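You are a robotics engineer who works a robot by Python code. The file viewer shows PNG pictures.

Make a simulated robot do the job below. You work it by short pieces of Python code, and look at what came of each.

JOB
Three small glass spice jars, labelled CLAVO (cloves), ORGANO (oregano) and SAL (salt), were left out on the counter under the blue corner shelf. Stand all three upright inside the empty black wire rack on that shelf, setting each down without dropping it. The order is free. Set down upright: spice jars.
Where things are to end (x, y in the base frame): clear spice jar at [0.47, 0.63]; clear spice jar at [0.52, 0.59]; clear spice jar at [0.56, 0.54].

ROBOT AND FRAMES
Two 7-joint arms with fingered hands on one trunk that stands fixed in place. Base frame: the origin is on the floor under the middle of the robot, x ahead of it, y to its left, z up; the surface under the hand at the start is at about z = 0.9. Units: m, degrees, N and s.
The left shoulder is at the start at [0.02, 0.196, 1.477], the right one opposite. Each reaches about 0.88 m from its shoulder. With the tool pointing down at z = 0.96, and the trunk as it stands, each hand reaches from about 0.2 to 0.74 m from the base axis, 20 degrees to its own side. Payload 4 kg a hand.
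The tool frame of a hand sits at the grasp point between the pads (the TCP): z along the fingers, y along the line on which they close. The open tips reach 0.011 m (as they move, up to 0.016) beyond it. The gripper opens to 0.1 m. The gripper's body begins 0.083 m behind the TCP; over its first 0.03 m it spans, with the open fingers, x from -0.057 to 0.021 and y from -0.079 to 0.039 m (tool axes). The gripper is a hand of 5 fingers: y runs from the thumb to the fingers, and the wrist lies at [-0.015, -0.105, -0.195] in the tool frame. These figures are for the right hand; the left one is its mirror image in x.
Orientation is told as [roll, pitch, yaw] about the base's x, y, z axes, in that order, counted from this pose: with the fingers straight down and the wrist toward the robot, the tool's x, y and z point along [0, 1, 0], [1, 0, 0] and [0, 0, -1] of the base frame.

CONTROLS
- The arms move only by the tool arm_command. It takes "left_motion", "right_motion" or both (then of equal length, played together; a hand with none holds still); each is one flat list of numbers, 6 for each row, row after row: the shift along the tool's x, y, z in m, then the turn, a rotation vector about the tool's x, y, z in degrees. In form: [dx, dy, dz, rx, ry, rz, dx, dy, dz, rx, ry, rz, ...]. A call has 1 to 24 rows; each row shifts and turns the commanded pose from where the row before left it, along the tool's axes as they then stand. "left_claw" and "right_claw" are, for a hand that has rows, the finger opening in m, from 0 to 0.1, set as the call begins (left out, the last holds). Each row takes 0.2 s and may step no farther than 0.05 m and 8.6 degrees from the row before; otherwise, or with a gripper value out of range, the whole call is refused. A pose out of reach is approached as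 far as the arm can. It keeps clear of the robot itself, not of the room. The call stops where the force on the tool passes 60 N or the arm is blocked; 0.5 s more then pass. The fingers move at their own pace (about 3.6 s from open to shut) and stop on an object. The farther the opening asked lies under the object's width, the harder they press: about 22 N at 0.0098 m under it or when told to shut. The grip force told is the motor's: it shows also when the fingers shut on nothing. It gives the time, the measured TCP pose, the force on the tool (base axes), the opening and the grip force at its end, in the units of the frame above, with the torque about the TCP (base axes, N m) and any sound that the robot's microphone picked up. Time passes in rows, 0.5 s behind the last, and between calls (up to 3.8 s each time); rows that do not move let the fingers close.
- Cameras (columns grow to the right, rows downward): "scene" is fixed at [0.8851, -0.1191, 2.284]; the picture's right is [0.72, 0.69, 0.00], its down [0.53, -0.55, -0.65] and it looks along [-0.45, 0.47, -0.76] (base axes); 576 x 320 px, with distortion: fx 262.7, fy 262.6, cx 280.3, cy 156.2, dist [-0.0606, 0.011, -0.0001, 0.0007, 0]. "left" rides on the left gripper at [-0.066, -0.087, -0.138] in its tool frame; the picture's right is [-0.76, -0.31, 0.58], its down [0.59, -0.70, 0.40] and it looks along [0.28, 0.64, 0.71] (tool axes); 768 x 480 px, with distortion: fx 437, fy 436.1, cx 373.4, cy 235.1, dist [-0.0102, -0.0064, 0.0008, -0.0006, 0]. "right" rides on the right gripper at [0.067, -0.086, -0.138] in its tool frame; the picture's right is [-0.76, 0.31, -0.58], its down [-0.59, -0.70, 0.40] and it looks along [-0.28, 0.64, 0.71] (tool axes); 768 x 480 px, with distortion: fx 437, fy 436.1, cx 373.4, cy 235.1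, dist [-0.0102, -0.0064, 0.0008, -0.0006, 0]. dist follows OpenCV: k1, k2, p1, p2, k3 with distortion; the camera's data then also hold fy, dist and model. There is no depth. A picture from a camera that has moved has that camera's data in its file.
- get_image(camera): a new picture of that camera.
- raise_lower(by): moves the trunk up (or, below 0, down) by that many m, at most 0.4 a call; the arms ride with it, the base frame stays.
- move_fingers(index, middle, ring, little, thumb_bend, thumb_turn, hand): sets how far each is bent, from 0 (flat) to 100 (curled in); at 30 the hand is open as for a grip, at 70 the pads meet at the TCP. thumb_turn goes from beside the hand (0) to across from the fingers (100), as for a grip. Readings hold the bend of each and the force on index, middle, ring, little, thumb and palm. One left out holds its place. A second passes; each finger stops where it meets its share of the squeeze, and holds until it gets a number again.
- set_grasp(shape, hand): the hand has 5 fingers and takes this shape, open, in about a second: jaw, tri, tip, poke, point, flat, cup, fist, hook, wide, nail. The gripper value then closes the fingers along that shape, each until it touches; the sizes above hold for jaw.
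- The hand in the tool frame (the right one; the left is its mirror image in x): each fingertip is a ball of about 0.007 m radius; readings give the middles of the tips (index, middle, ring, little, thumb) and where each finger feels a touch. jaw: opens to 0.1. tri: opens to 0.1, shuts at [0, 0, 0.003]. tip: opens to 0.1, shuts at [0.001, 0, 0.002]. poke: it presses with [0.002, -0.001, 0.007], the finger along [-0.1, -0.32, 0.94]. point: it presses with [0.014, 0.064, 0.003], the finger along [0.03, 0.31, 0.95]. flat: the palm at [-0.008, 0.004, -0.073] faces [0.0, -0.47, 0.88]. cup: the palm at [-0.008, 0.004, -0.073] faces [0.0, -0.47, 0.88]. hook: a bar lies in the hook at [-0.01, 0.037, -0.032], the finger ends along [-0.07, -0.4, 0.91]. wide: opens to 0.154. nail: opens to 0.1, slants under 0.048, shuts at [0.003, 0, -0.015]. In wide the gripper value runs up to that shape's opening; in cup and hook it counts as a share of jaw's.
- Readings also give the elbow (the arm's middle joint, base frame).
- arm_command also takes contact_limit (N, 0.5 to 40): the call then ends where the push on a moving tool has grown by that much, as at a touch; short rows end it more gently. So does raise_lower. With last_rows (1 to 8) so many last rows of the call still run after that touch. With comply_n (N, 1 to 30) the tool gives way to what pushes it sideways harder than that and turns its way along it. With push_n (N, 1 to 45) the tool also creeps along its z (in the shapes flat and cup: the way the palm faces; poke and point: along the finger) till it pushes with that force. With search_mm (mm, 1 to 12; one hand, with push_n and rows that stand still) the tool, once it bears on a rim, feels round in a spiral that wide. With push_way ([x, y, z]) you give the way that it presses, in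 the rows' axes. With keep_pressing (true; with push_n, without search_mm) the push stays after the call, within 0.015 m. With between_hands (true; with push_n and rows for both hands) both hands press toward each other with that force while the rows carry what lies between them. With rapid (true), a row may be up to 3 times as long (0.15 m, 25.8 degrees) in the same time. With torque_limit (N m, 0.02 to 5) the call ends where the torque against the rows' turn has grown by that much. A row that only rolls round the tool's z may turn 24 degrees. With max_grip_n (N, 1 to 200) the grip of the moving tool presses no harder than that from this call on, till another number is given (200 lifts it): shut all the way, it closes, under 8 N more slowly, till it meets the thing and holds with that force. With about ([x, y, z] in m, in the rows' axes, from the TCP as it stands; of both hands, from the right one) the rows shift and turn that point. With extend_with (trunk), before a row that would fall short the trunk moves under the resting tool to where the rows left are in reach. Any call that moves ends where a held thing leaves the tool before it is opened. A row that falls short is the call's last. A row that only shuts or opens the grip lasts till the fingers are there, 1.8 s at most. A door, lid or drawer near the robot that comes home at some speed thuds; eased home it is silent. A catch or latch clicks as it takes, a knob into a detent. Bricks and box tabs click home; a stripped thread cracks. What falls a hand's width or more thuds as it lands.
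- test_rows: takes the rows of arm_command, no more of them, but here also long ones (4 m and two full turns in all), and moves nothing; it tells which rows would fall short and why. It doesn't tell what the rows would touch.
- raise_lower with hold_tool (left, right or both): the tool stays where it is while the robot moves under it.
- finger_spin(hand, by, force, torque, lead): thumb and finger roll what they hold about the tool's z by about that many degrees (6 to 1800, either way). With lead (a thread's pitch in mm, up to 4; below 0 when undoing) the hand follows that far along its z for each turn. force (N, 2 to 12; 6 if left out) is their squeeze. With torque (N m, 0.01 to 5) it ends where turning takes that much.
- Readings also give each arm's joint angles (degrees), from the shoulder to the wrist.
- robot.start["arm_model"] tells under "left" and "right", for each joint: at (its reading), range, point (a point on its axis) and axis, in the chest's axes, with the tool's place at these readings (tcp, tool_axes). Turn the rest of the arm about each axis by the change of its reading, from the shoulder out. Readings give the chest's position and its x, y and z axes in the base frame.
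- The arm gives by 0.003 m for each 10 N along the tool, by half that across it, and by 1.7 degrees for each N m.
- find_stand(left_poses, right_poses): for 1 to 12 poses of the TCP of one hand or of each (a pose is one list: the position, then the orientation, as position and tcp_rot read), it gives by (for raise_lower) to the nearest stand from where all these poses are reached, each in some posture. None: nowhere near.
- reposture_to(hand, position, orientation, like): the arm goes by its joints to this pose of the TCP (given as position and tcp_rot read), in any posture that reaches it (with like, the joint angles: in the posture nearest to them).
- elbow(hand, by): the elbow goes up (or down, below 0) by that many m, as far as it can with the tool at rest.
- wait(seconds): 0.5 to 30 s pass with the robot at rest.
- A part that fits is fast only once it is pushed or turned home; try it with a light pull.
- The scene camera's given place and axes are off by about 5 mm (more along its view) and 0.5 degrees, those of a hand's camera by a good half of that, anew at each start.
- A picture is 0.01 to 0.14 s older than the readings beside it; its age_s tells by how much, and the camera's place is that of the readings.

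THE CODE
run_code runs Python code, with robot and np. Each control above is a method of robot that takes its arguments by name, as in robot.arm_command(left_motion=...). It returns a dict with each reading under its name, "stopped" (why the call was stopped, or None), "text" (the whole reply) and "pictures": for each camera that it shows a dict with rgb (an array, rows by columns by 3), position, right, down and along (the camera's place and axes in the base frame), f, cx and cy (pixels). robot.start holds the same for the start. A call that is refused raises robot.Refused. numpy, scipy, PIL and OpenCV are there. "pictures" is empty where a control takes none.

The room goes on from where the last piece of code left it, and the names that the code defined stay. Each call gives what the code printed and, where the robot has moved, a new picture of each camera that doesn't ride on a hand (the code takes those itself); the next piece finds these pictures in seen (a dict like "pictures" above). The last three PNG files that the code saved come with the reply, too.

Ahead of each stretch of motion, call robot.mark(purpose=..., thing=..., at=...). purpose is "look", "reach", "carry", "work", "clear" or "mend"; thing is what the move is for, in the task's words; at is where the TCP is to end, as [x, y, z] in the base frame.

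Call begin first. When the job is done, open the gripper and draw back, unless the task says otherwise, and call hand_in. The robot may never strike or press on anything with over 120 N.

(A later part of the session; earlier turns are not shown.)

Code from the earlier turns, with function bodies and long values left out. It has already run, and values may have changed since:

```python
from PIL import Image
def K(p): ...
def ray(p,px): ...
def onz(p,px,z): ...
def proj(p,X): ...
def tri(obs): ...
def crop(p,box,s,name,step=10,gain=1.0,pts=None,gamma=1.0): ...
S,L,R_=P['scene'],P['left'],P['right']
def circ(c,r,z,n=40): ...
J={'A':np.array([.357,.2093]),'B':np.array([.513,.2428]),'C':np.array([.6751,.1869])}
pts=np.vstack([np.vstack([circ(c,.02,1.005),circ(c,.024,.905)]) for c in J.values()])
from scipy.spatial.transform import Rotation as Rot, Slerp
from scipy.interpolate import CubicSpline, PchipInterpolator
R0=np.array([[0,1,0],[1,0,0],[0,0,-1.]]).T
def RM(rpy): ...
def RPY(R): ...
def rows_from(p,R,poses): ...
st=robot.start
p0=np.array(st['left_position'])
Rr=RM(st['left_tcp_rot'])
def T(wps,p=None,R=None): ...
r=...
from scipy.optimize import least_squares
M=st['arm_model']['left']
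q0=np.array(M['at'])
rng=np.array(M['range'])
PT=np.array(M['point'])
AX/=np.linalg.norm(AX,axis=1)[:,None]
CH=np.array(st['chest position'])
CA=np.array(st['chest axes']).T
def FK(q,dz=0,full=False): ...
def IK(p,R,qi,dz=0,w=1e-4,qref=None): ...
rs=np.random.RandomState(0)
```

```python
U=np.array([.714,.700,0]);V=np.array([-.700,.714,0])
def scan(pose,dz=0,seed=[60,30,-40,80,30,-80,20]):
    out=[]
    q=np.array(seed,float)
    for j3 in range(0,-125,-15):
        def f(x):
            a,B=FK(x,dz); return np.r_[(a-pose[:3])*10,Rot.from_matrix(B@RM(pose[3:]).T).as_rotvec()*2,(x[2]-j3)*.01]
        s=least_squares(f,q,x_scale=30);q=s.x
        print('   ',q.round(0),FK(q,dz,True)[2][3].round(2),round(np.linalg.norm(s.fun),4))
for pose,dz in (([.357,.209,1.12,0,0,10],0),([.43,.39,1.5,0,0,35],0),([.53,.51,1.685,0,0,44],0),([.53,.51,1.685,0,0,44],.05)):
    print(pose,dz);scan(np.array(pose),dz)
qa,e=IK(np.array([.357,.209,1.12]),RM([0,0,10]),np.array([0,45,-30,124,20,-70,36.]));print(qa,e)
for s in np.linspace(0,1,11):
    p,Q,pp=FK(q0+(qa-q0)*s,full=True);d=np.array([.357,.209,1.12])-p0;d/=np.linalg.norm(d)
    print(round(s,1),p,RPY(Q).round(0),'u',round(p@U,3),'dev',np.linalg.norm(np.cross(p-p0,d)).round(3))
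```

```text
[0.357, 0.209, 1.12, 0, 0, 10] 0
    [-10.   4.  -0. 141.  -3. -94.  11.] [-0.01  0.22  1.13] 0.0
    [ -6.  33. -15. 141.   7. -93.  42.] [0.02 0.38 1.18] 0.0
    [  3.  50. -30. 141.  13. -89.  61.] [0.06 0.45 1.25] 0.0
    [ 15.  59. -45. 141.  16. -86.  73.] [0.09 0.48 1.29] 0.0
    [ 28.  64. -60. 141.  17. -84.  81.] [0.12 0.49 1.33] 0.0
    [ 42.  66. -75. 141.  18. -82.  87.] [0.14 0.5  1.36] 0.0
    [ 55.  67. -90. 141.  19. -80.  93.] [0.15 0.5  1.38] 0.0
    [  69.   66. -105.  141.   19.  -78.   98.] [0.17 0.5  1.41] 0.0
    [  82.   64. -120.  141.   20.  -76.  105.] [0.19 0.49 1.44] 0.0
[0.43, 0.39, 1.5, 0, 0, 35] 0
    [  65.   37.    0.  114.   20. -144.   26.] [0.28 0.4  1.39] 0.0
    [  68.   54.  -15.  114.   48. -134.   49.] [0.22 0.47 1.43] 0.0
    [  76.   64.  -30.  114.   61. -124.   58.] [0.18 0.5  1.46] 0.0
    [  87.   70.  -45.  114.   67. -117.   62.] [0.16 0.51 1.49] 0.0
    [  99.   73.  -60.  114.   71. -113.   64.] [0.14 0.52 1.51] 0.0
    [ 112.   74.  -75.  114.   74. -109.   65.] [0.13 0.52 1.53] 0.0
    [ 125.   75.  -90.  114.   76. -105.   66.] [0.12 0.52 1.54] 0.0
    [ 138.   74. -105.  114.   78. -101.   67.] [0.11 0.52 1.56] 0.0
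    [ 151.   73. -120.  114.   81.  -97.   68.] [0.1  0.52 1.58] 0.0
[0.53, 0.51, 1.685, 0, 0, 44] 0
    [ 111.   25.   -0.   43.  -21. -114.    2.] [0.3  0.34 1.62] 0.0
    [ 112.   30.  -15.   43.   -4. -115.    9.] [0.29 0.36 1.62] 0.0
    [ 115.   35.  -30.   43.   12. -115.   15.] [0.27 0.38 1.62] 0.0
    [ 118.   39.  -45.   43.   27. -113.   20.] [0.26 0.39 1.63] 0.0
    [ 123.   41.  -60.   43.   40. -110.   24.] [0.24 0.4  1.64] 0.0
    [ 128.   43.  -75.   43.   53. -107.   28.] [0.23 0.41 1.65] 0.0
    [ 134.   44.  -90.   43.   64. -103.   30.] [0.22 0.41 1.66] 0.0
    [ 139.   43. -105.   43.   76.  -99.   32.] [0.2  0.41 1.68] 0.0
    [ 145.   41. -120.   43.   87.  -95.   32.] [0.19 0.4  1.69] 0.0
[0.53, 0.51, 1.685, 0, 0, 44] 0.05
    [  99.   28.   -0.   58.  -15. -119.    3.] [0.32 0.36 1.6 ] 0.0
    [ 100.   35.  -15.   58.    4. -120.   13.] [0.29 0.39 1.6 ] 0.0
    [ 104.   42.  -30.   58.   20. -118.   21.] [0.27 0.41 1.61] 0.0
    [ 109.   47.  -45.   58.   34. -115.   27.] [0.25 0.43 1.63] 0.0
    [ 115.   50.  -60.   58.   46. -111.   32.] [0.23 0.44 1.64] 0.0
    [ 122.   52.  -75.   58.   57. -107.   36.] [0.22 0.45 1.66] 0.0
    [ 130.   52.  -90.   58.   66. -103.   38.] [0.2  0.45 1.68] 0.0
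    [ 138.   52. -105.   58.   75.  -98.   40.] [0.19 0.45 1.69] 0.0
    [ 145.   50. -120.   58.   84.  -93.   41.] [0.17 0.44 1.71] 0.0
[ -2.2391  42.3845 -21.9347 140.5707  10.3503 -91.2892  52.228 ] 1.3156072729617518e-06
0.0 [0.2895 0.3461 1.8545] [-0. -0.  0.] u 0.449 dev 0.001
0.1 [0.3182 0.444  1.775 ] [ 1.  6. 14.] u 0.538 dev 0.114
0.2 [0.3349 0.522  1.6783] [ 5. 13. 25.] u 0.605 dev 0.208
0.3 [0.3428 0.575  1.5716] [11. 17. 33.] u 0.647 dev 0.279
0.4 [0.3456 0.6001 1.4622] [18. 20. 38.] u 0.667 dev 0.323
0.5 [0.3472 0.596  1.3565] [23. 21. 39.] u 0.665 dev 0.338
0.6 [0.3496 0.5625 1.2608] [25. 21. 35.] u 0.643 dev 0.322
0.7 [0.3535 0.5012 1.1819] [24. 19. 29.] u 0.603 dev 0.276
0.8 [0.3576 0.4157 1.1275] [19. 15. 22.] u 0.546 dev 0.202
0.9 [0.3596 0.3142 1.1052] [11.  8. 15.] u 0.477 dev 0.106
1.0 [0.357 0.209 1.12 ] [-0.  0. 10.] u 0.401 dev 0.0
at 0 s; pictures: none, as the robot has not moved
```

```python
def T1(wps,p=None,R=None):
    r=robot.test_rows(left_motion=rows_from(p0 if p is None else p,Rr if R is None else R,[(w[:3],RM(w[3:])) for w in wps])); print(r['text'].split('\n')[0]); return r
for mid in ([.30,.42,1.45,0,0,10],[.28,.45,1.45,0,0,20],[.30,.36,1.45,0,0,0],[.25,.45,1.45,0,0,0],[.33,.40,1.45,0,0,10]):
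    print(mid); T1([mid,[mid[0]+.01,mid[1]-.02,1.25,0,0,mid[5]],[.36,.21,1.08,0,0,10],[.357,.209,.99,0,0,10]])
def dev(qa,qb):
    pa=FK(qa)[0];pb=FK(qb)[0];d=(pb-pa)/np.linalg.norm(pb-pa)
    ps=np.array([FK(qa+(qb-qa)*s)[0] for s in np.linspace(0,1,21)])
    return np.linalg.norm(np.cross(ps-pa,d),axis=1).max().round(3),(ps@U).max().round(3)
for pose in ([.357,.209,1.12,0,0,10],[.513,.243,1.12,0,0,10],[.36,.33,1.25,0,0,10],[.34,.36,1.3,0,0,10],[.34,.40,1.3,0,0,20]):
    pose=np.array(pose);q=np.array([20,50,-20,120,20,-90,40.]);print(pose)
    for j3 in range(0,-100,-15):
        def f(x):
            a,B=FK(x); return np.r_[(a-pose[:3])*10,Rot.from_matrix(B@RM(pose[3:]).T).as_rotvec()*2,(x[2]-j3)*.01]
        q=least_squares(f,q,x_scale=30).x
        print('   ',q.round(0),dev(q0,q))
```

```text
[0.3, 0.42, 1.45, 0, 0, 10]
left hand would fall short: row 3 (row 3: joint 4 at its end (1 is at the shoulder); short by 0.205 m and 0.0 degrees; another posture of the arm reaches the last pose; with extend_with the robot looks for a place from which the rows are in reach)
[0.28, 0.45, 1.45, 0, 0, 20]
left hand would fall short: row 3 (row 3: joint 4 at its end (1 is at the shoulder); short by 0.252 m and 8.0 degrees; another posture of the arm reaches the last pose; with extend_with the robot looks for a place from which the rows are in reach)
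[0.3, 0.36, 1.45, 0, 0, 0]
left hand would fall short: row 2, 3, 4 (row 2: joint 4 at its end (1 is at the shoulder); short by 0.12 m and 0.0 degrees; another posture of the arm reaches the last pose; with extend_with the robot looks for a place from which the rows are in reach)
[0.25, 0.45, 1.45, 0, 0, 0]
left hand would fall short: row 1, 3 (row 1: joint 6 at its end (1 is at the shoulder); short by 0.139 m and 0.0 degrees; another posture of the arm reaches the last pose; with extend_with the robot looks for a place from which the rows are in reach)
[0.33, 0.4, 1.45, 0, 0, 10]
every row is in reach
[ 0.357  0.209  1.12   0.     0.    10.   ]
    [-10.   4.   0. 141.  -3. -94.  11.] (np.float64(0.347), np.float64(0.67))
    [ -6.  33. -15. 141.   7. -93.  42.] (np.float64(0.338), np.float64(0.667))
    [  3.  50. -30. 141.  13. -89.  61.] (np.float64(0.339), np.float64(0.67))
    [ 15.  59. -45. 141.  16. -86.  73.] (np.float64(0.345), np.float64(0.671))
    [ 28.  64. -60. 141.  17. -84.  81.] (np.float64(0.354), np.float64(0.671))
    [ 42.  66. -75. 141.  18. -82.  87.] (np.float64(0.365), np.float64(0.67))
    [ 55.  67. -90. 141.  19. -80.  93.] (np.float64(0.375), np.float64(0.668))
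[ 0.513  0.243  1.12   0.     0.    10.   ]
    [ 14.  10.   0. 112.   3. -89.  12.] (np.float64(0.37), np.float64(0.708))
    [ 17.  28. -15. 112.  14. -86.  31.] (np.float64(0.362), np.float64(0.707))
    [ 23.  42. -30. 112.  22. -81.  46.] (np.float64(0.36), np.float64(0.711))
    [ 33.  50. -45. 112.  27. -77.  57.] (np.float64(0.365), np.float64(0.714))
    [ 44.  55. -60. 112.  31. -72.  65.] (np.float64(0.373), np.float64(0.717))
    [ 55.  58. -75. 112.  33. -68.  72.] (np.float64(0.382), np.float64(0.719))
    [ 67.  59. -90. 112.  34. -65.  78.] (np.float64(0.391), np.float64(0.72))
[ 0.36  0.33  1.25  0.    0.   10.  ]
    [ -7.  67.  11. 142.  48. -89.  52.] (np.float64(0.187), np.float64(0.629))
    [ -7. 122. -16. 143.  42. -42.  96.] (np.float64(0.213), np.float64(0.682))
    [-33. 176. -30. 143. -36. -37. 204.] (np.float64(0.297), np.float64(0.721))
    [-50. 199. -45. 143. -50. -58. 234.] (np.float64(0.31), np.float64(0.712))
    [-66. 210. -60. 143. -51. -73. 248.] (np.float64(0.308), np.float64(0.715))
    [-82. 216. -75. 143. -49. -85. 258.] (np.float64(0.299), np.float64(0.723))
    [-97. 217. -90. 143. -46. -95. 267.] (np.float64(0.286), np.float64(0.732))
[ 0.34  0.36  1.3   0.    0.   10.  ]
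    [   6.   48.   24.  143.   50. -114.   32.] (np.float64(0.169), np.float64(0.596))
    [   6.   52.   20.  142.   51. -112.   37.] (np.float64(0.169), np.float64(0.596))
    [ 14. 127. -30. 143.  59. -35.  78.] (np.float64(0.189), np.float64(0.659))
    [ 41. 110. -45. 143.  64. -56.  63.] (np.float64(0.198), np.float64(0.634))
    [ 60. 105. -60. 143.  64. -62.  59.] (np.float64(0.22), np.float64(0.624))
    [ 78. 103. -75. 143.  64. -67.  56.] (np.float64(0.242), np.float64(0.614))
    [ 95. 103. -90. 143.  64. -71.  54.] (np.float64(0.266), np.float64(0.604))
[ 0.34  0.4   1.3   0.    0.   20.  ]
    [  6. 134. -27. 140.  58. -35.  90.] (np.float64(0.18), np.float64(0.669))
    [  5. 137. -30. 140.  54. -30.  93.] (np.float64(0.189), np.float64(0.677))
    [  5. 139. -32. 140.  50. -27.  98.] (np.float64(0.198), np.float64(0.685))
    [-28. 180. -45. 140. -57. -34. 227.] (np.float64(0.302), np.float64(0.734))
    [-49. 196. -60. 140. -63. -58. 246.] (np.float64(0.31), np.float64(0.737))
    [-67. 203. -75. 140. -61. -76. 256.] (np.float64(0.304), np.float64(0.745))
    [-85. 205. -90. 140. -58. -91. 265.] (np.float64(0.29), np.float64(0.752))
at 0 s; pictures: scene
```

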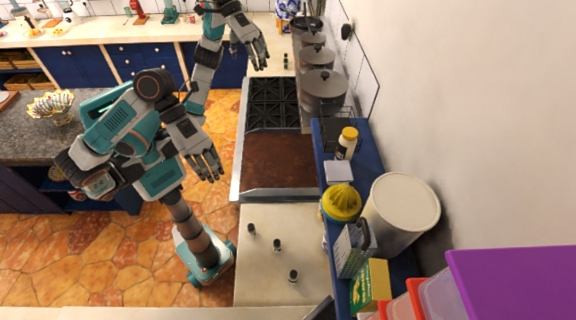

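```python
import time
def T2(wps,p=None,R=None):
    r=robot.test_rows(left_motion=rows_from(p0 if p is None else p,Rr if R is None else R,[(w[:3],RM(w[3:])) for w in wps])); return r['text'].split('\n')[0].replace('left hand would fall short: ','').replace('(1 is at the shoulder)','')[:95]
t0=time.time()
for x in (.33,.36,.39,.42):
  for y in (.32,.36,.40,.44):
    mid=[x,y,1.45,0,0,10]
    print(mid,T2([mid,[x+.01,y-.02,1.25,0,0,10],[.36,.21,1.08,0,0,10],[.357,.209,.99,0,0,10],[.675,.187,1.0,0,0,0]]))
print(time.time()-t0)
```

```text
[0.33, 0.32, 1.45, 0, 0, 10] row 2, 3, 4, 5 (row 2: joint 4 at its end ; short by 0.147 m and 0.0 degrees; another posture o
[0.33, 0.36, 1.45, 0, 0, 10] row 2, 3, 4 (row 2: joint 4 at its end ; short by 0.081 m and 0.0 degrees; another posture of t
[0.33, 0.4, 1.45, 0, 0, 10] every row is in reach
[0.33, 0.44, 1.45, 0, 0, 10] every row is in reach
[0.36, 0.32, 1.45, 0, 0, 10] every row is in reach
[0.36, 0.36, 1.45, 0, 0, 10] every row is in reach
[0.36, 0.4, 1.45, 0, 0, 10] every row is in reach
[0.36, 0.44, 1.45, 0, 0, 10] every row is in reach
[0.39, 0.32, 1.45, 0, 0, 10] row 3, 4, 5 (row 3: joint 1, 2 at its end ; short by 0.02 m and 0.0 degrees; another posture of
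[0.39, 0.36, 1.45, 0, 0, 10] every row is in reach
[0.39, 0.4, 1.45, 0, 0, 10] every row is in reach
[0.39, 0.44, 1.45, 0, 0, 10] every row is in reach
[0.42, 0.32, 1.45, 0, 0, 10] row 3, 4, 5 (row 3: joint 1, 2 at its end ; short by 0.021 m and 0.0 degrees; another posture o
[0.42, 0.36, 1.45, 0, 0, 10] row 3, 4, 5 (row 3: joint 1, 2 at its end ; short by 0.021 m and 0.0 degrees; another posture o
[0.42, 0.4, 1.45, 0, 0, 10] every row is in reach
[0.42, 0.44, 1.45, 0, 0, 10] every row is in reach
4.074933290481567
at 0 s; pictures: scene
```

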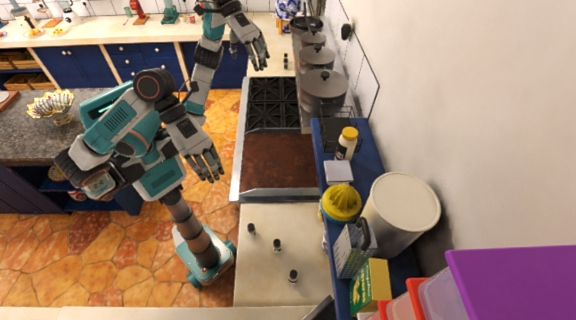

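```python
def path(p,R,wps,step=0.046,ease=(1,1),n=None):
    W=np.vstack([np.r_[p,RPY(R)]]+[np.array(w,float) for w in wps])
    s=np.r_[0,np.cumsum(np.maximum(np.linalg.norm(np.diff(W[:,:3],axis=0),axis=1),1e-4))]
    f=PchipInterpolator(s,W); ss=np.linspace(0,s[-1],600); X=f(ss)
    d=np.maximum(np.linalg.norm(np.diff(X[:,:3],axis=0),axis=1),np.linalg.norm(np.diff(X[:,3:],axis=0),axis=1)*step/7.5)
    a=np.r_[0,np.cumsum(d)]
    def prof(n):
        w=np.ones(n)
        for i,k in enumerate((.35,.7)):
            if i<n:
                if ease[0]: w[i]=min(w[i],k)
                if ease[1]: w[-1-i]=min(w[-1-i],k)
        return w/w.sum()
    if n is None:
        n=1
        while prof(n).max()*a[-1]>step: n+=1
    Y=f(np.interp(np.cumsum(prof(n))*a[-1],a,ss))
    return [(y[:3],RM(y[3:])) for y in Y]
def test(poses,p,R):
    r=robot.test_rows(left_motion=rows_from(p,R,poses)); return r['text'].split('\n')[0]
down=path(p0,Rr,[[.355,.41,1.55,0,0,6],[.375,.39,1.32,0,0,10],[.357,.207,1.09,0,0,10]])
print(len(down),test(down,p0,Rr), max(q@U for q,_ in down))
w=[list(q)+list(RPY(Q)) for q,Q in down[2::3]]+[[.357,.207,1.09,0,0,10],[.357,.207,.99,0,0,10],[.36,.21,1.06,0,0,10]]
for m in ([.43,.39],[.47,.35],[.40,.42]):
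  for yw in (25,35,44):
    print(m,yw,T2(w+[[m[0]-.01,m[1]-.04,1.25,0,0,(10+yw)/2],m+[1.45,0,0,yw],m+[1.6,0,0,yw],[.48,.46,1.69,0,0,44],[.53,.51,1.69,0,0,44],[.56,.54,1.65,0,0,44],[.56,.54,1.6,0,0,44]]))
```

```text
21 every row is in reach 0.546075211337532
[0.43, 0.39] 25 every row is in reach
[0.43, 0.39] 35 every row is in reach
[0.43, 0.39] 44 every row is in reach
[0.47, 0.35] 25 every row is in reach
[0.47, 0.35] 35 every row is in reach
[0.47, 0.35] 44 every row is in reach
[0.4, 0.42] 25 every row is in reach
[0.4, 0.42] 35 every row is in reach
[0.4, 0.42] 44 every row is in reach
at 0 s; pictures: scene
```

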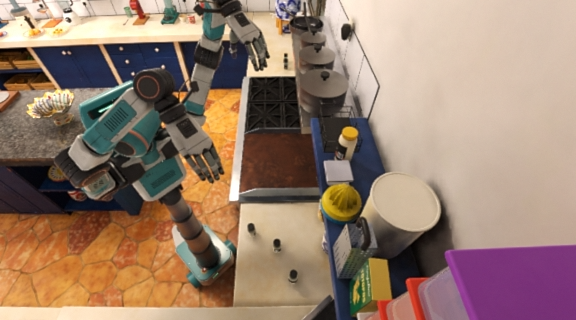

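```python
def show(r):
    print('stopped:',r['stopped'])
    for l in r['text'].split('\n'):
        if not l.startswith('right_') and not l.startswith('chest axes'): print(l)
cmd={'p':p0.copy(),'R':Rr.copy()}
def go(poses,**kw):
    r=robot.arm_command(left_motion=rows_from(cmd['p'],cmd['R'],poses),**kw)
    cmd['p'],cmd['R']=np.array(poses[-1][0],float),poses[-1][1]
    if r['stopped']: cmd['p'],cmd['R']=np.array(r['left_position']),RM(r['left_tcp_rot'])
    return r
def pic(name='left.png',cam='left'):
    p=robot.get_image(camera=cam)['pictures'][cam]; Image.fromarray(p['rgb']).save(name); return p
robot.mark(purpose='reach',thing='spice jar',at=[.357,.207,.992])
r=robot.set_grasp(shape='tri',hand='left')
r=go(down,left_claw=0.075);show(r)
LA=pic()
```

```text
stopped: None
t: 5.6
left_position: [0.357, 0.2079, 1.0912]
left_tcp_rot: [0.1, -0.1, 9.8]
left_wrist_force: [0.2, 0.6, 0.3]
left_torque: [0.0, 0.01, -0.01]
left_width: 0.0714
left_finger_force: 0.1
left_shape: tri
left_bend: [42.0, 40.0, 94.0, 96.0, 40.0, 99.0]
left_finger forces: [0.0, 0.1, 0.0, 0.0, 0.0, 0.0]
left_fingertips: [[-0.0077, 0.0445, 0.0036], [0.0088, 0.045, 0.0036], [0.0247, -0.0174, -0.0407], [0.0334, -0.0159, -0.0487], [0.0004, -0.0459, 0.0025]]
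left_joint angles: [-8.0, 35.2, -18.4, 137.1, 4.9, -86.8, 45.2]
left_elbow: [0.0074, 0.3865, 1.1945]
left joints allow a turn about the tool's z of: [260.0, -70.0]
trunk travel left (down, up): [-0.674, 0.073]
chest position: [0.0012, 0.0005, 1.4755]
at 6 s; pictures: scene, left.png
```

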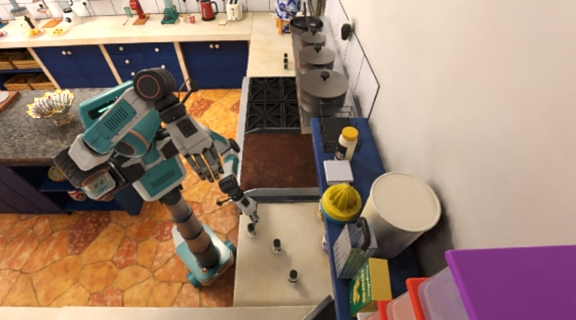

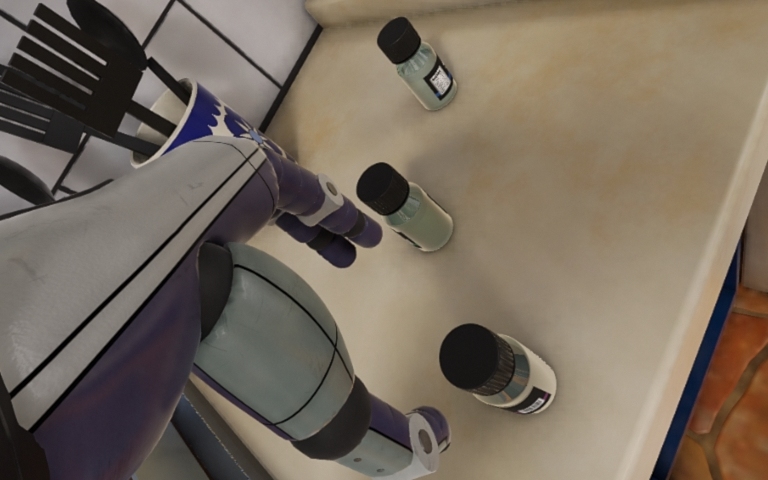

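```python
pts=np.vstack([np.vstack([circ(c,.018,1.005),circ(c,.0215,.912)]) for c in J.values()])
crop(LA,(425,305,575,430),7,'a.png',pts=proj(LA,pts),gamma=.55)
crop(LA,(345,150,470,265),8,'b.png',pts=proj(LA,pts),gamma=.55)
crop(LA,(360,5,480,120),8,'c.png',pts=proj(LA,pts),gamma=.55)
```

```text
at 6 s; pictures: a.png, b.png, c.png
```

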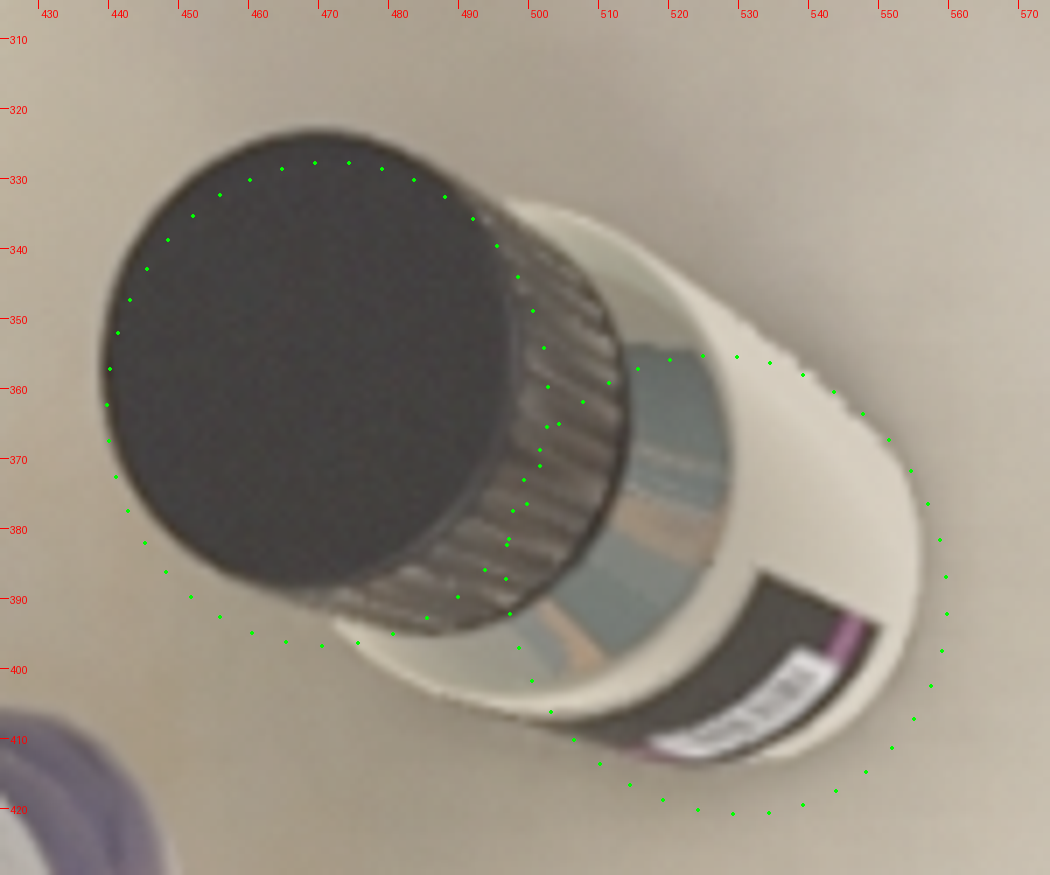

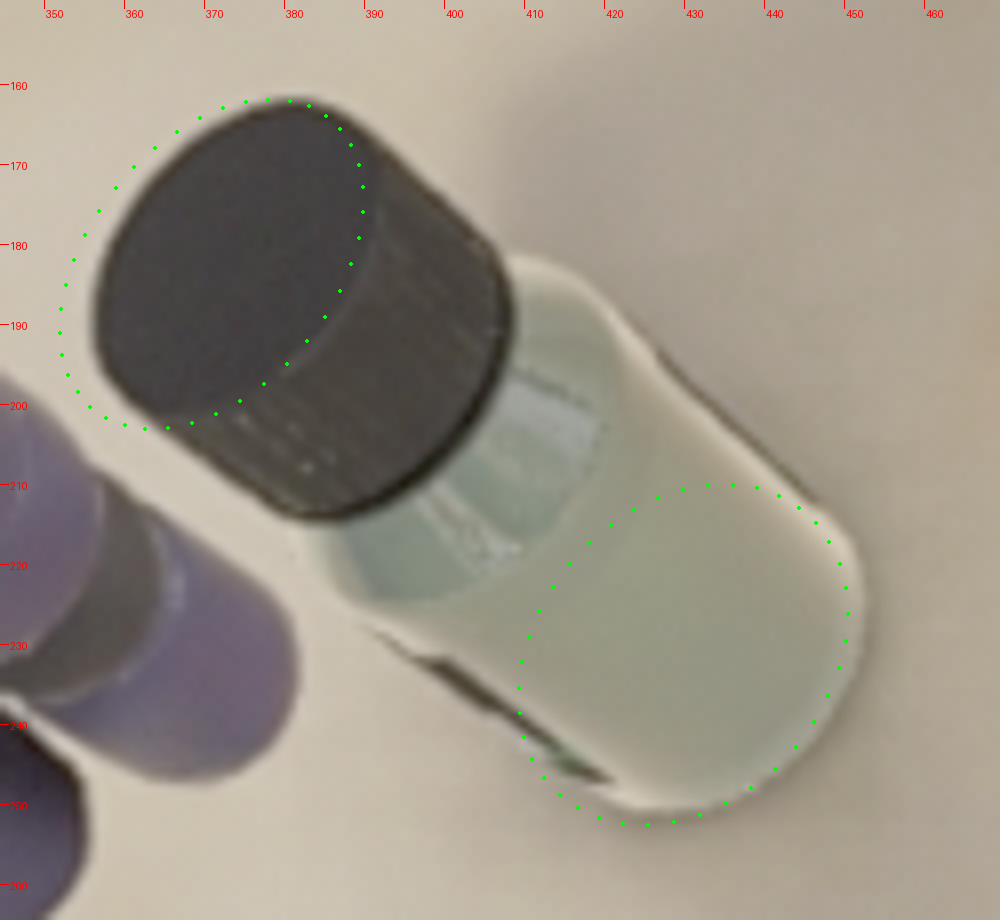

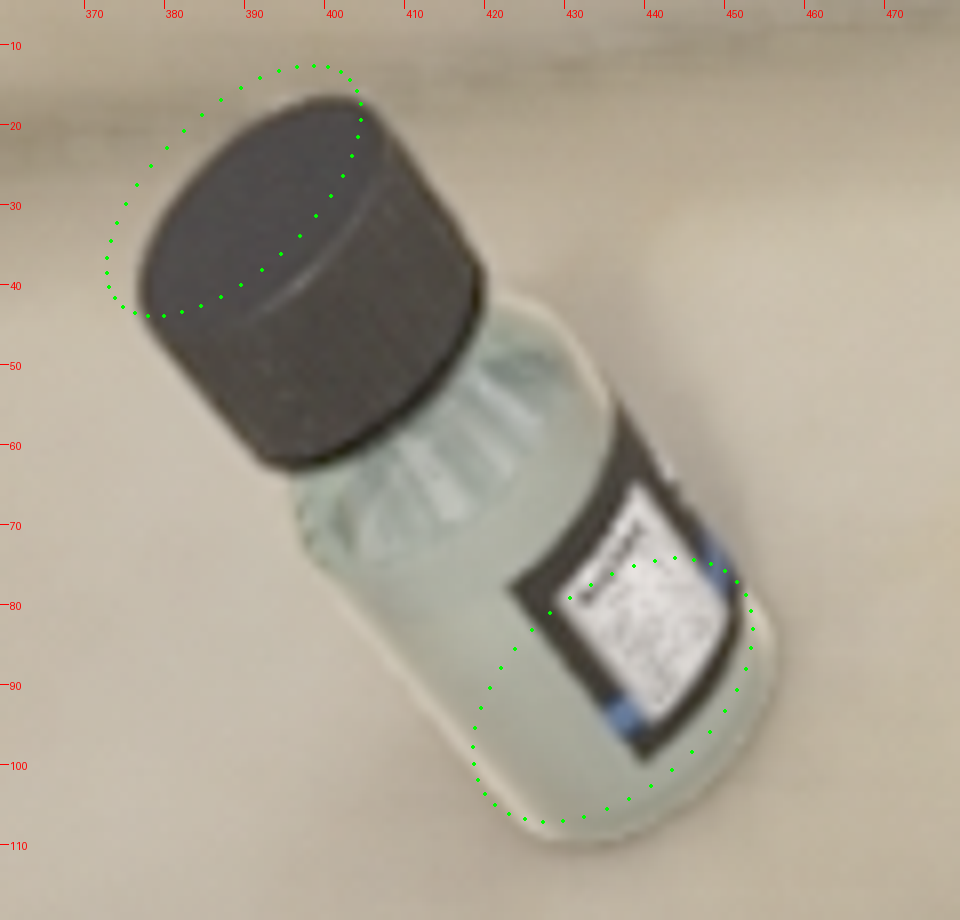

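```python
print('A',tri([(LA,(468.7,355.5)),(L,(691.2,369.7))]),tri([(LA,(468.7,355.5)),(S,(250.3,226.2)),(L,(691.2,369.7))]))
print('B',tri([(LA,(373.7,182)),(L,(618.2,308.8))]),tri([(LA,(373.7,182)),(S,(276.3,242)),(L,(618.2,308.8)),(R_,(26.5,345.3))]))
print('C',tri([(LA,(392.5,31.5)),(L,(593.8,237))]),tri([(LA,(392.5,31.5)),(S,(293.1,273)),(L,(593.8,237)),(R_,(125.3,286))]))
for zt in (1.0,1.002):
    print(zt,onz(LA,(468.7,355.5),zt),onz(LA,(373.7,182),zt),onz(LA,(392.5,31.5),zt))
zt=1.001
J={k:onz(LA,px,zt)[:2] for k,px in zip('ABC',[(468.7,355.5),(373.7,182),(392.5,31.5)])}
pts=np.vstack([np.vstack([circ(c,.0175,zt),circ(c,.0175,zt-.025),circ(c,.021,.911)]) for c in J.values()])
crop(LA,(425,305,575,430),7,'a.png',pts=proj(LA,pts),gamma=.55)
crop(LA,(345,150,470,265),8,'b.png',pts=proj(LA,pts),gamma=.55)
crop(LA,(360,5,480,120),8,'c.png',pts=proj(LA,pts),gamma=.55)
```

```text
A (array([0.3595, 0.2102, 1.003 ]), [0.0013, 0.0013]) (array([0.358 , 0.2088, 1.0071]), [0.0015, 0.0018, 0.0022])
B (array([0.517 , 0.2426, 0.9996]), [0.0002, 0.0002]) (array([0.5132, 0.2424, 1.0031]), [0.0014, 0.0013, 0.0027, 0.0037])
C (array([0.6807, 0.1856, 0.9969]), [0.0009, 0.0009]) (array([0.6758, 0.1868, 1.0011]), [0.0019, 0.001, 0.0032, 0.0023])
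1.0 [0.3618 0.2108 1.    ] [0.5164 0.2425 1.    ] [0.6747 0.1856 1.    ]
1.002 [0.3611 0.2101 1.002 ] [0.5144 0.2415 1.002 ] [0.6712 0.1851 1.002 ]
at 6 s; pictures: a.png, b.png, c.png
```

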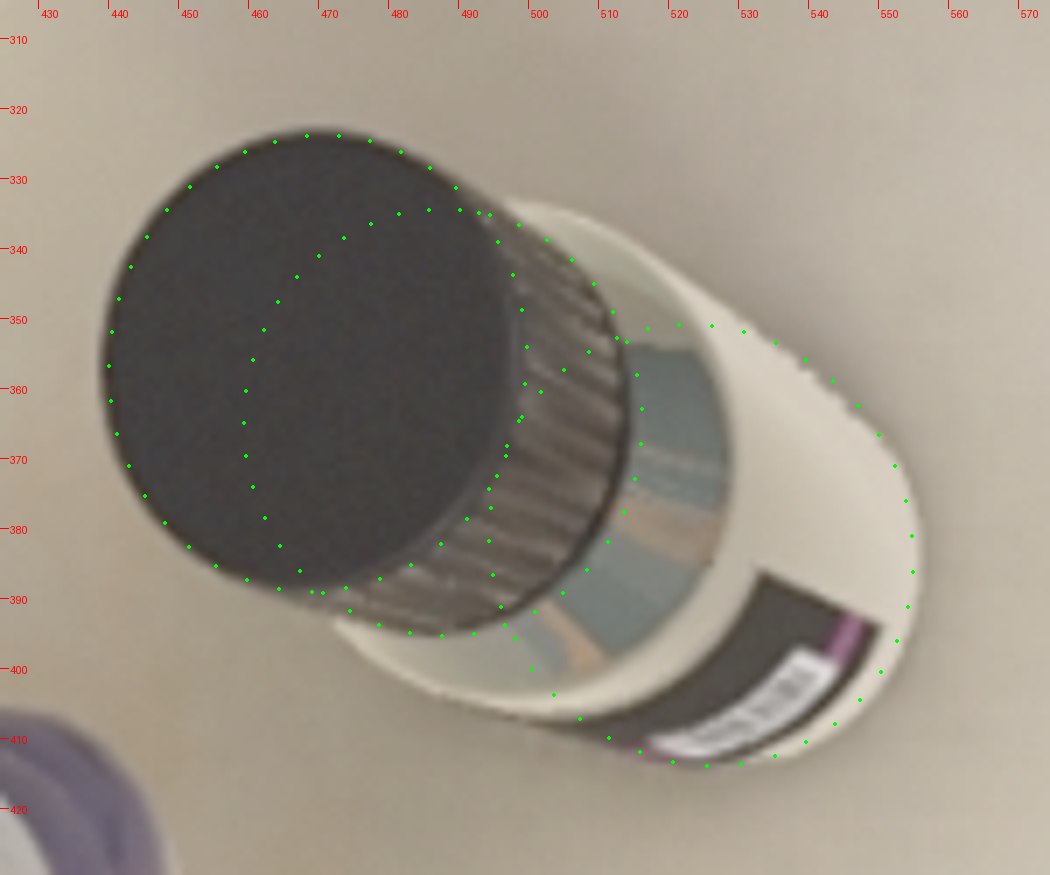

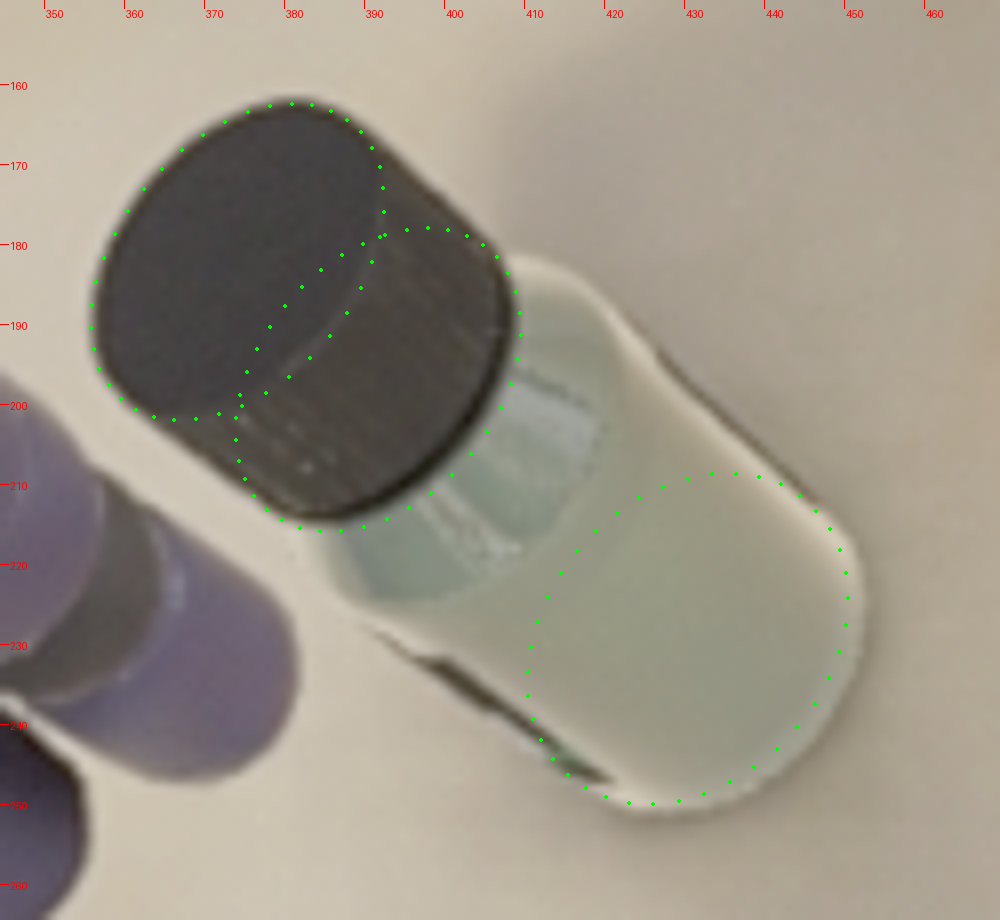

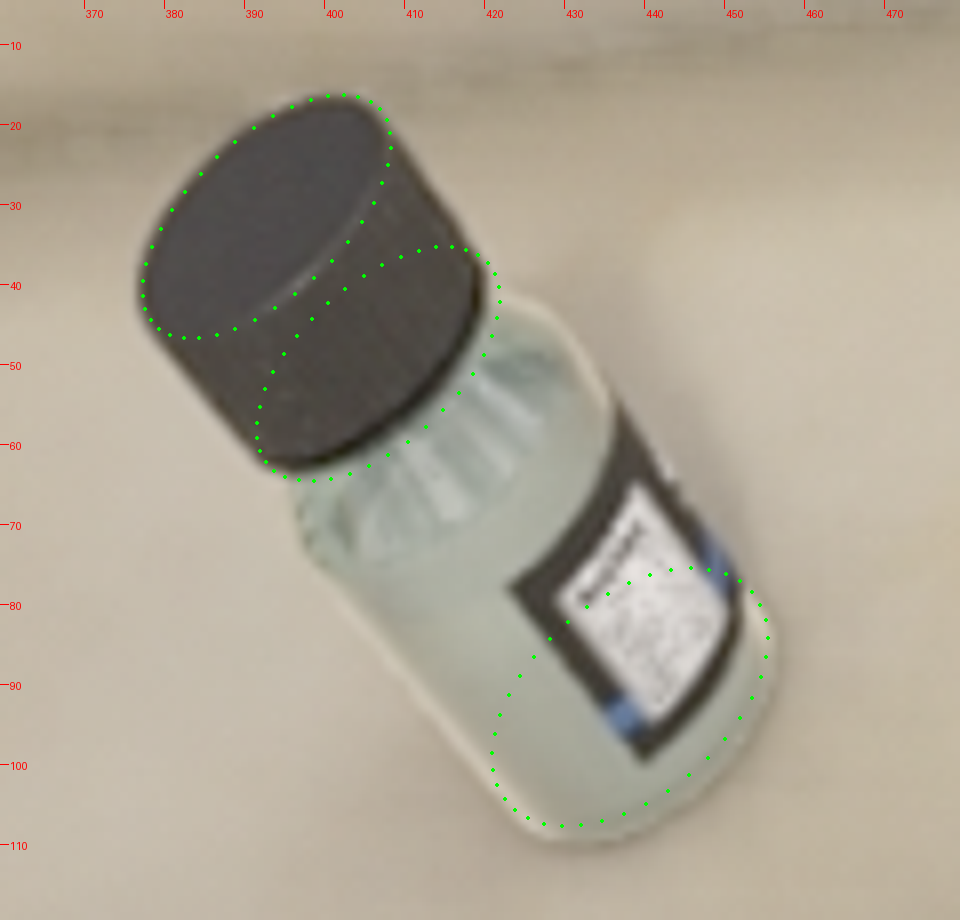

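```python
g=[.3605,.2098,.991]
robot.mark(purpose='reach',thing='spice jar',at=g)
r=go(path(cmd['p'],cmd['R'],[[g[0],g[1],1.04,0,0,10],g+[0,0,10]],step=.035),left_claw=0.058);show(r)
LB=pic()
c=J['A'];pts=np.vstack([circ(c,.0175,zt),circ(c,.0175,zt-.023),circ(c,.021,.908)])
crop(LB,(250,180,600,480),3,'a.png',pts=proj(LB,pts),gamma=.55,step=20)
```

```text
stopped: None
t: 7.7
left_position: [0.3614, 0.2104, 0.9919]
left_tcp_rot: [0.1, -0.1, 9.9]
left_wrist_force: [-0.1, 0.3, 0.1]
left_torque: [-0.04, 0.0, 0.02]
left_width: 0.059
left_finger_force: 0.0
left_shape: tri
left_bend: [47.0, 47.0, 94.0, 96.0, 46.0, 100.0]
left_finger forces: [0.0, 0.0, 0.0, 0.0, 0.1, 0.0]
left_fingertips: [[-0.009, 0.0356, 0.0042], [0.0095, 0.0356, 0.0042], [0.0247, -0.0174, -0.0407], [0.0334, -0.0159, -0.0487], [-0.0001, -0.0373, 0.0033]]
left_joint angles: [-12.7, 32.9, -21.9, 122.3, -2.3, -69.1, 47.4]
left_elbow: [-0.0148, 0.3743, 1.1863]
left joints allow a turn about the tool's z of: [270.0, -90.0]
trunk travel left (down, up): [-0.674, 0.073]
chest position: [0.0018, -0.0002, 1.4767]
at 8 s; pictures: scene, left.png, a.png
```

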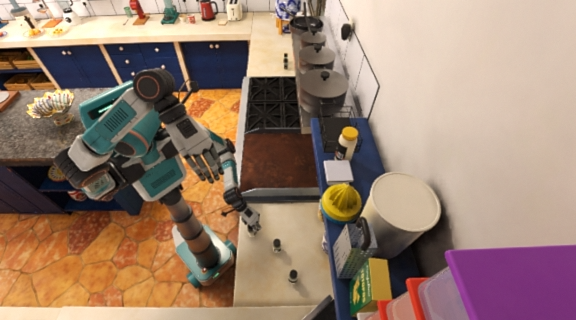

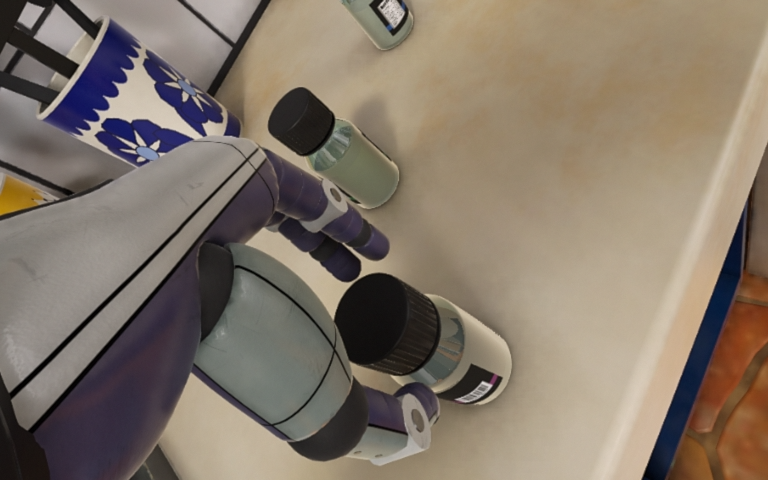

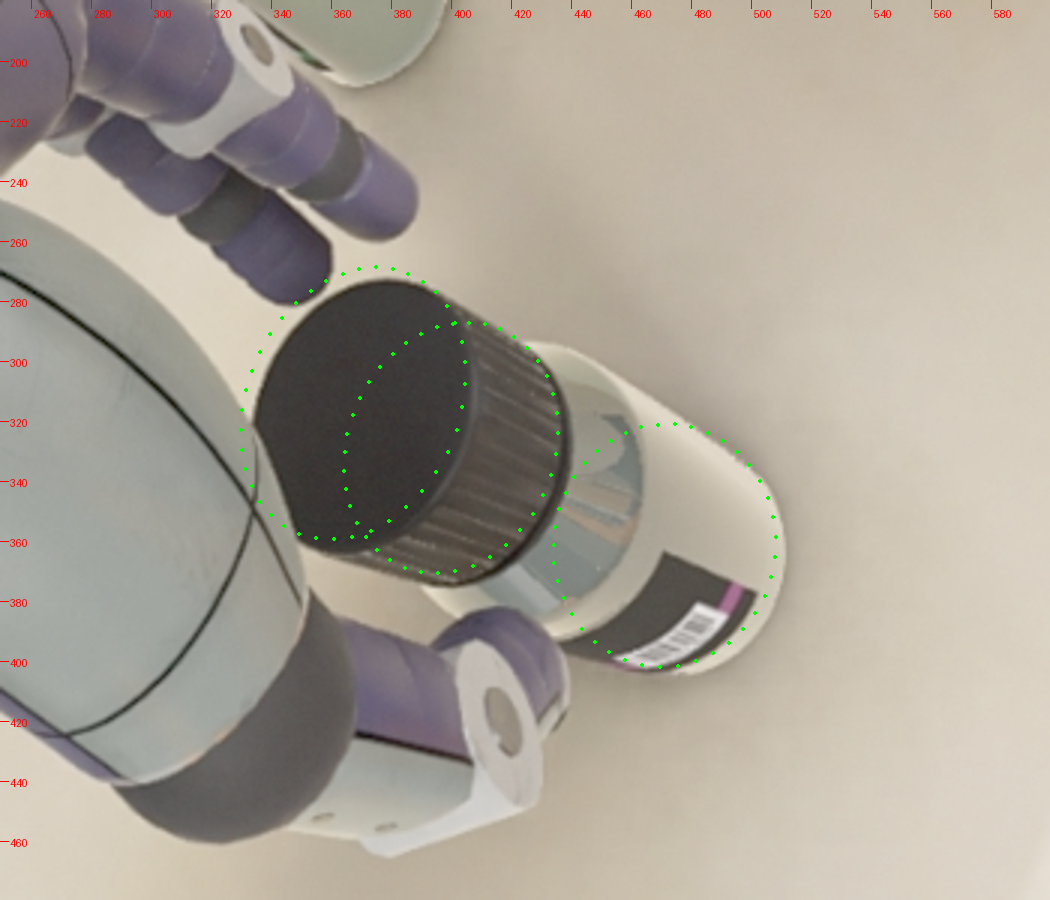

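```python
print(tri([(LA,(468.7,355.5)),(LB,(370.7,318.5))]))
r=robot.arm_command(left_motion=[0.]*6,left_claw=0.0,max_grip_n=12);show(r)
LC=pic()
```

```text
(array([0.3646, 0.2149, 0.9901]), [0.0007, 0.0007])
stopped: None
t: 10.3
left_position: [0.3609, 0.2101, 0.9918]
left_tcp_rot: [0.1, -0.1, 9.9]
left_wrist_force: [0.2, 0.8, 0.5]
left_mean force: [0.34, 0.12, 0.29]
left_torque: [-0.01, -0.02, -0.01]
left_width: 0.0281
left_finger_force: 11.8
left_shape: tri
left_bend: [60.0, 61.0, 100.0, 100.0, 55.0, 100.0]
left_finger forces: [6.2, 6.0, 0.1, 0.0, 11.5, 0.1]
left_fingertips: [[-0.0091, 0.0179, 0.0038], [0.0076, 0.0199, 0.0042], [0.0228, -0.0205, -0.0546], [0.0323, -0.0174, -0.0623], [0.0002, -0.0257, 0.003]]
left_touch: [[-0.0077, 0.0141, 0.0035], [0.0073, 0.0139, 0.0039], -, -, [0.0004, -0.0212, 0.0032]]
left_joint angles: [-12.7, 32.8, -21.9, 122.2, -2.4, -69.1, 47.4]
left_elbow: [-0.0166, 0.3735, 1.1848]
left joints allow a turn about the tool's z of: [270.0, -90.0]
trunk travel left (down, up): [-0.674, 0.073]
chest position: [0.0011, 0.0002, 1.477]
at 10 s; pictures: scene, left.png
```

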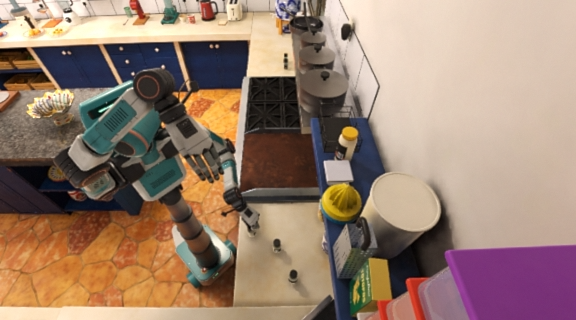

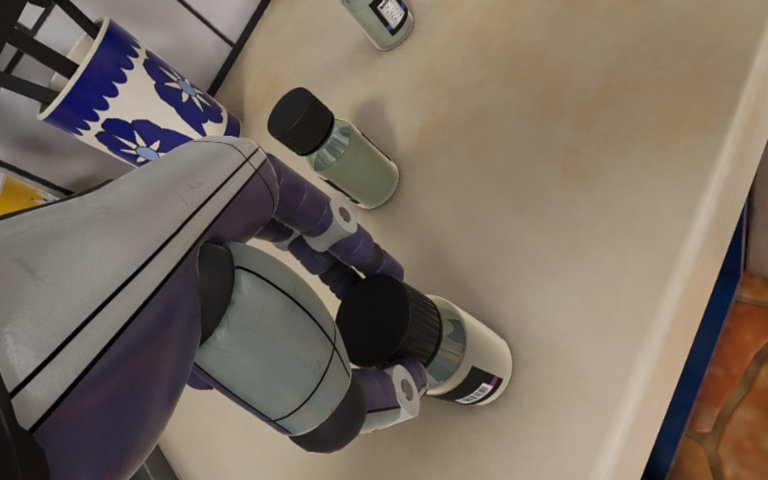

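```python
def uv(u,v,z,yaw=44): return list((u*U+v*V)[:2])+[z,0,0,yaw]
up=path(cmd['p'],cmd['R'],[[.362,.213,1.04,0,0,10],[.39,.36,1.28,0,0,24],[.38,.44,1.47,0,0,36],[.378,.475,1.63,0,0,43],uv(.68,.112,1.70)])
print(len(up),test(up+[(w[:3],RM(w[3:])) for w in (uv(.75,.117,1.69),uv(.783,.117,1.65),uv(.783,.117,1.6))],cmd['p'],cmd['R']))
print([(round(q@U,3),round(q[2],3)) for q,_ in up])
if 'every row' in test(up,cmd['p'],cmd['R']):
    robot.mark(purpose='carry',thing='spice jar',at=[.477,.632,1.606])
    r=go(up);show(r)
    LD=pic()
```

```text
20 every row is in reach
[(np.float64(0.405), np.float64(1.007)), (np.float64(0.407), np.float64(1.038)), (np.float64(0.418), np.float64(1.082)), (np.float64(0.436), np.float64(1.122)), (np.float64(0.459), np.float64(1.158)), (np.float64(0.483), np.float64(1.193)), (np.float64(0.506), np.float64(1.228)), (np.float64(0.525), np.float64(1.266)), (np.float64(0.539), np.float64(1.306)), (np.float64(0.551), np.float64(1.347)), (np.float64(0.562), np.float64(1.388)), (np.float64(0.571), np.float64(1.43)), (np.float64(0.58), np.float64(1.473)), (np.float64(0.586), np.float64(1.518)), (np.float64(0.59), np.float64(1.562)), (np.float64(0.597), np.float64(1.607)), (np.float64(0.611), np.float64(1.647)), (np.float64(0.642), np.float64(1.677)), (np.float64(0.667), np.float64(1.693)), (np.float64(0.68), np.float64(1.7))]
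stopped: None
t: 14.8
left_position: [0.4075, 0.5579, 1.7042]
left_tcp_rot: [0.1, -0.3, 43.8]
left_wrist_force: [-0.4, 0.5, -2.0]
left_torque: [0.01, 0.0, -0.02]
left_width: 0.0278
left_finger_force: 11.8
left_shape: tri
left_bend: [60.0, 61.0, 100.0, 100.0, 55.0, 100.0]
left_finger forces: [6.1, 5.4, 0.0, 0.0, 11.3, 0.1]
left_fingertips: [[-0.0091, 0.0179, 0.0038], [0.0077, 0.0178, 0.0043], [0.0232, -0.019, -0.0555], [0.0318, -0.0177, -0.0631], [-0.001, -0.0256, 0.0028]]
left_touch: [[-0.0081, 0.0137, 0.0039], [0.0067, 0.0141, 0.0043], -, -, [-0.0011, -0.0206, 0.0031]]
left_joint angles: [-5.0, 130.7, 28.9, 62.6, 99.7, -92.8, 31.7]
left_elbow: [0.0692, 0.4473, 1.7091]
left joints allow a turn about the tool's z of: [60.0, -60.0]
trunk travel left (down, up): [-0.674, 0.073]
chest position: [0.0013, 0.0004, 1.4771]
at 15 s; pictures: scene, left.png
```

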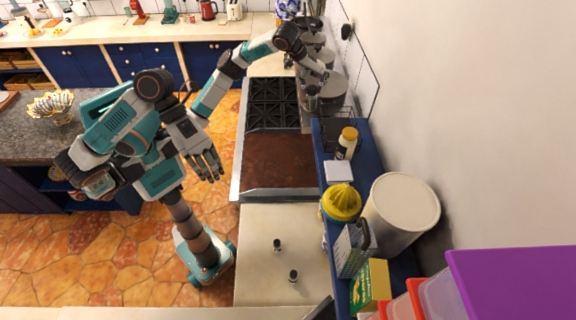

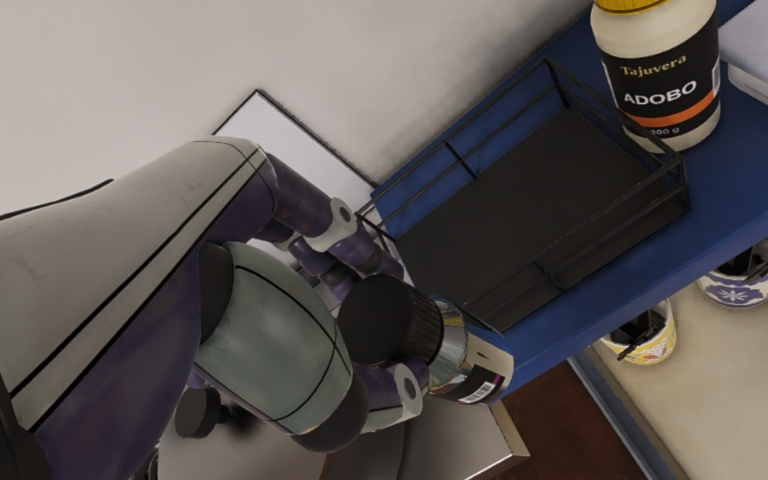

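```python
RC=np.array([[.5476,.4747],[.643,.568],[.502,.712],[.405,.619]])
def rackpts(RC,zs=(1.524,1.5875)):
    return np.array([list(RC[i]+(RC[(i+1)%4]-RC[i])*t)+[z] for z in zs for i in range(4) for t in np.linspace(0,1,15)])
crop(LD,(340,30,720,400),3,'a.png',pts=proj(LD,rackpts(RC)),gamma=.5,step=20)
print('nfb',tri([(LD,(690,209)),(L,(387,277)),(S,(323.7,152))]))
print('nft',tri([(LD,(679,157)),(L,(358.5,261)),(S,(325.8,140.7))]))
print('nbb',tri([(LD,(567,105)),(L,(322,264)),(S,(358,151.8))]))
print('nbt',tri([(LD,(547,58)),(S,(362,140))]))
print('fbt',tri([(LD,(357,214)),(S,(351,106.3))]))
print('fbb',tri([(LD,(395,240)),(S,(348.5,117))]))
print(cmd['p'],RPY(cmd['R']))
```

```text
nfb (array([0.5479, 0.4764, 1.5229]), [0.002, 0.0022, 0.0006])
nft (array([0.5482, 0.4775, 1.5865]), [0.0028, 0.0018, 0.0016])
nbb (array([0.6436, 0.5702, 1.5238]), [0.003, 0.002, 0.0013])
nbt (array([0.6418, 0.5718, 1.586 ]), [0.0004, 0.0004])
fbt (array([0.5046, 0.7048, 1.5894]), [0.0001, 0.0001])
fbb (array([0.5055, 0.7046, 1.5309]), [0.0003, 0.0003])
[0.4071 0.556  1.7   ] [ 0.  0. 44.]
at 15 s; pictures: a.png
```

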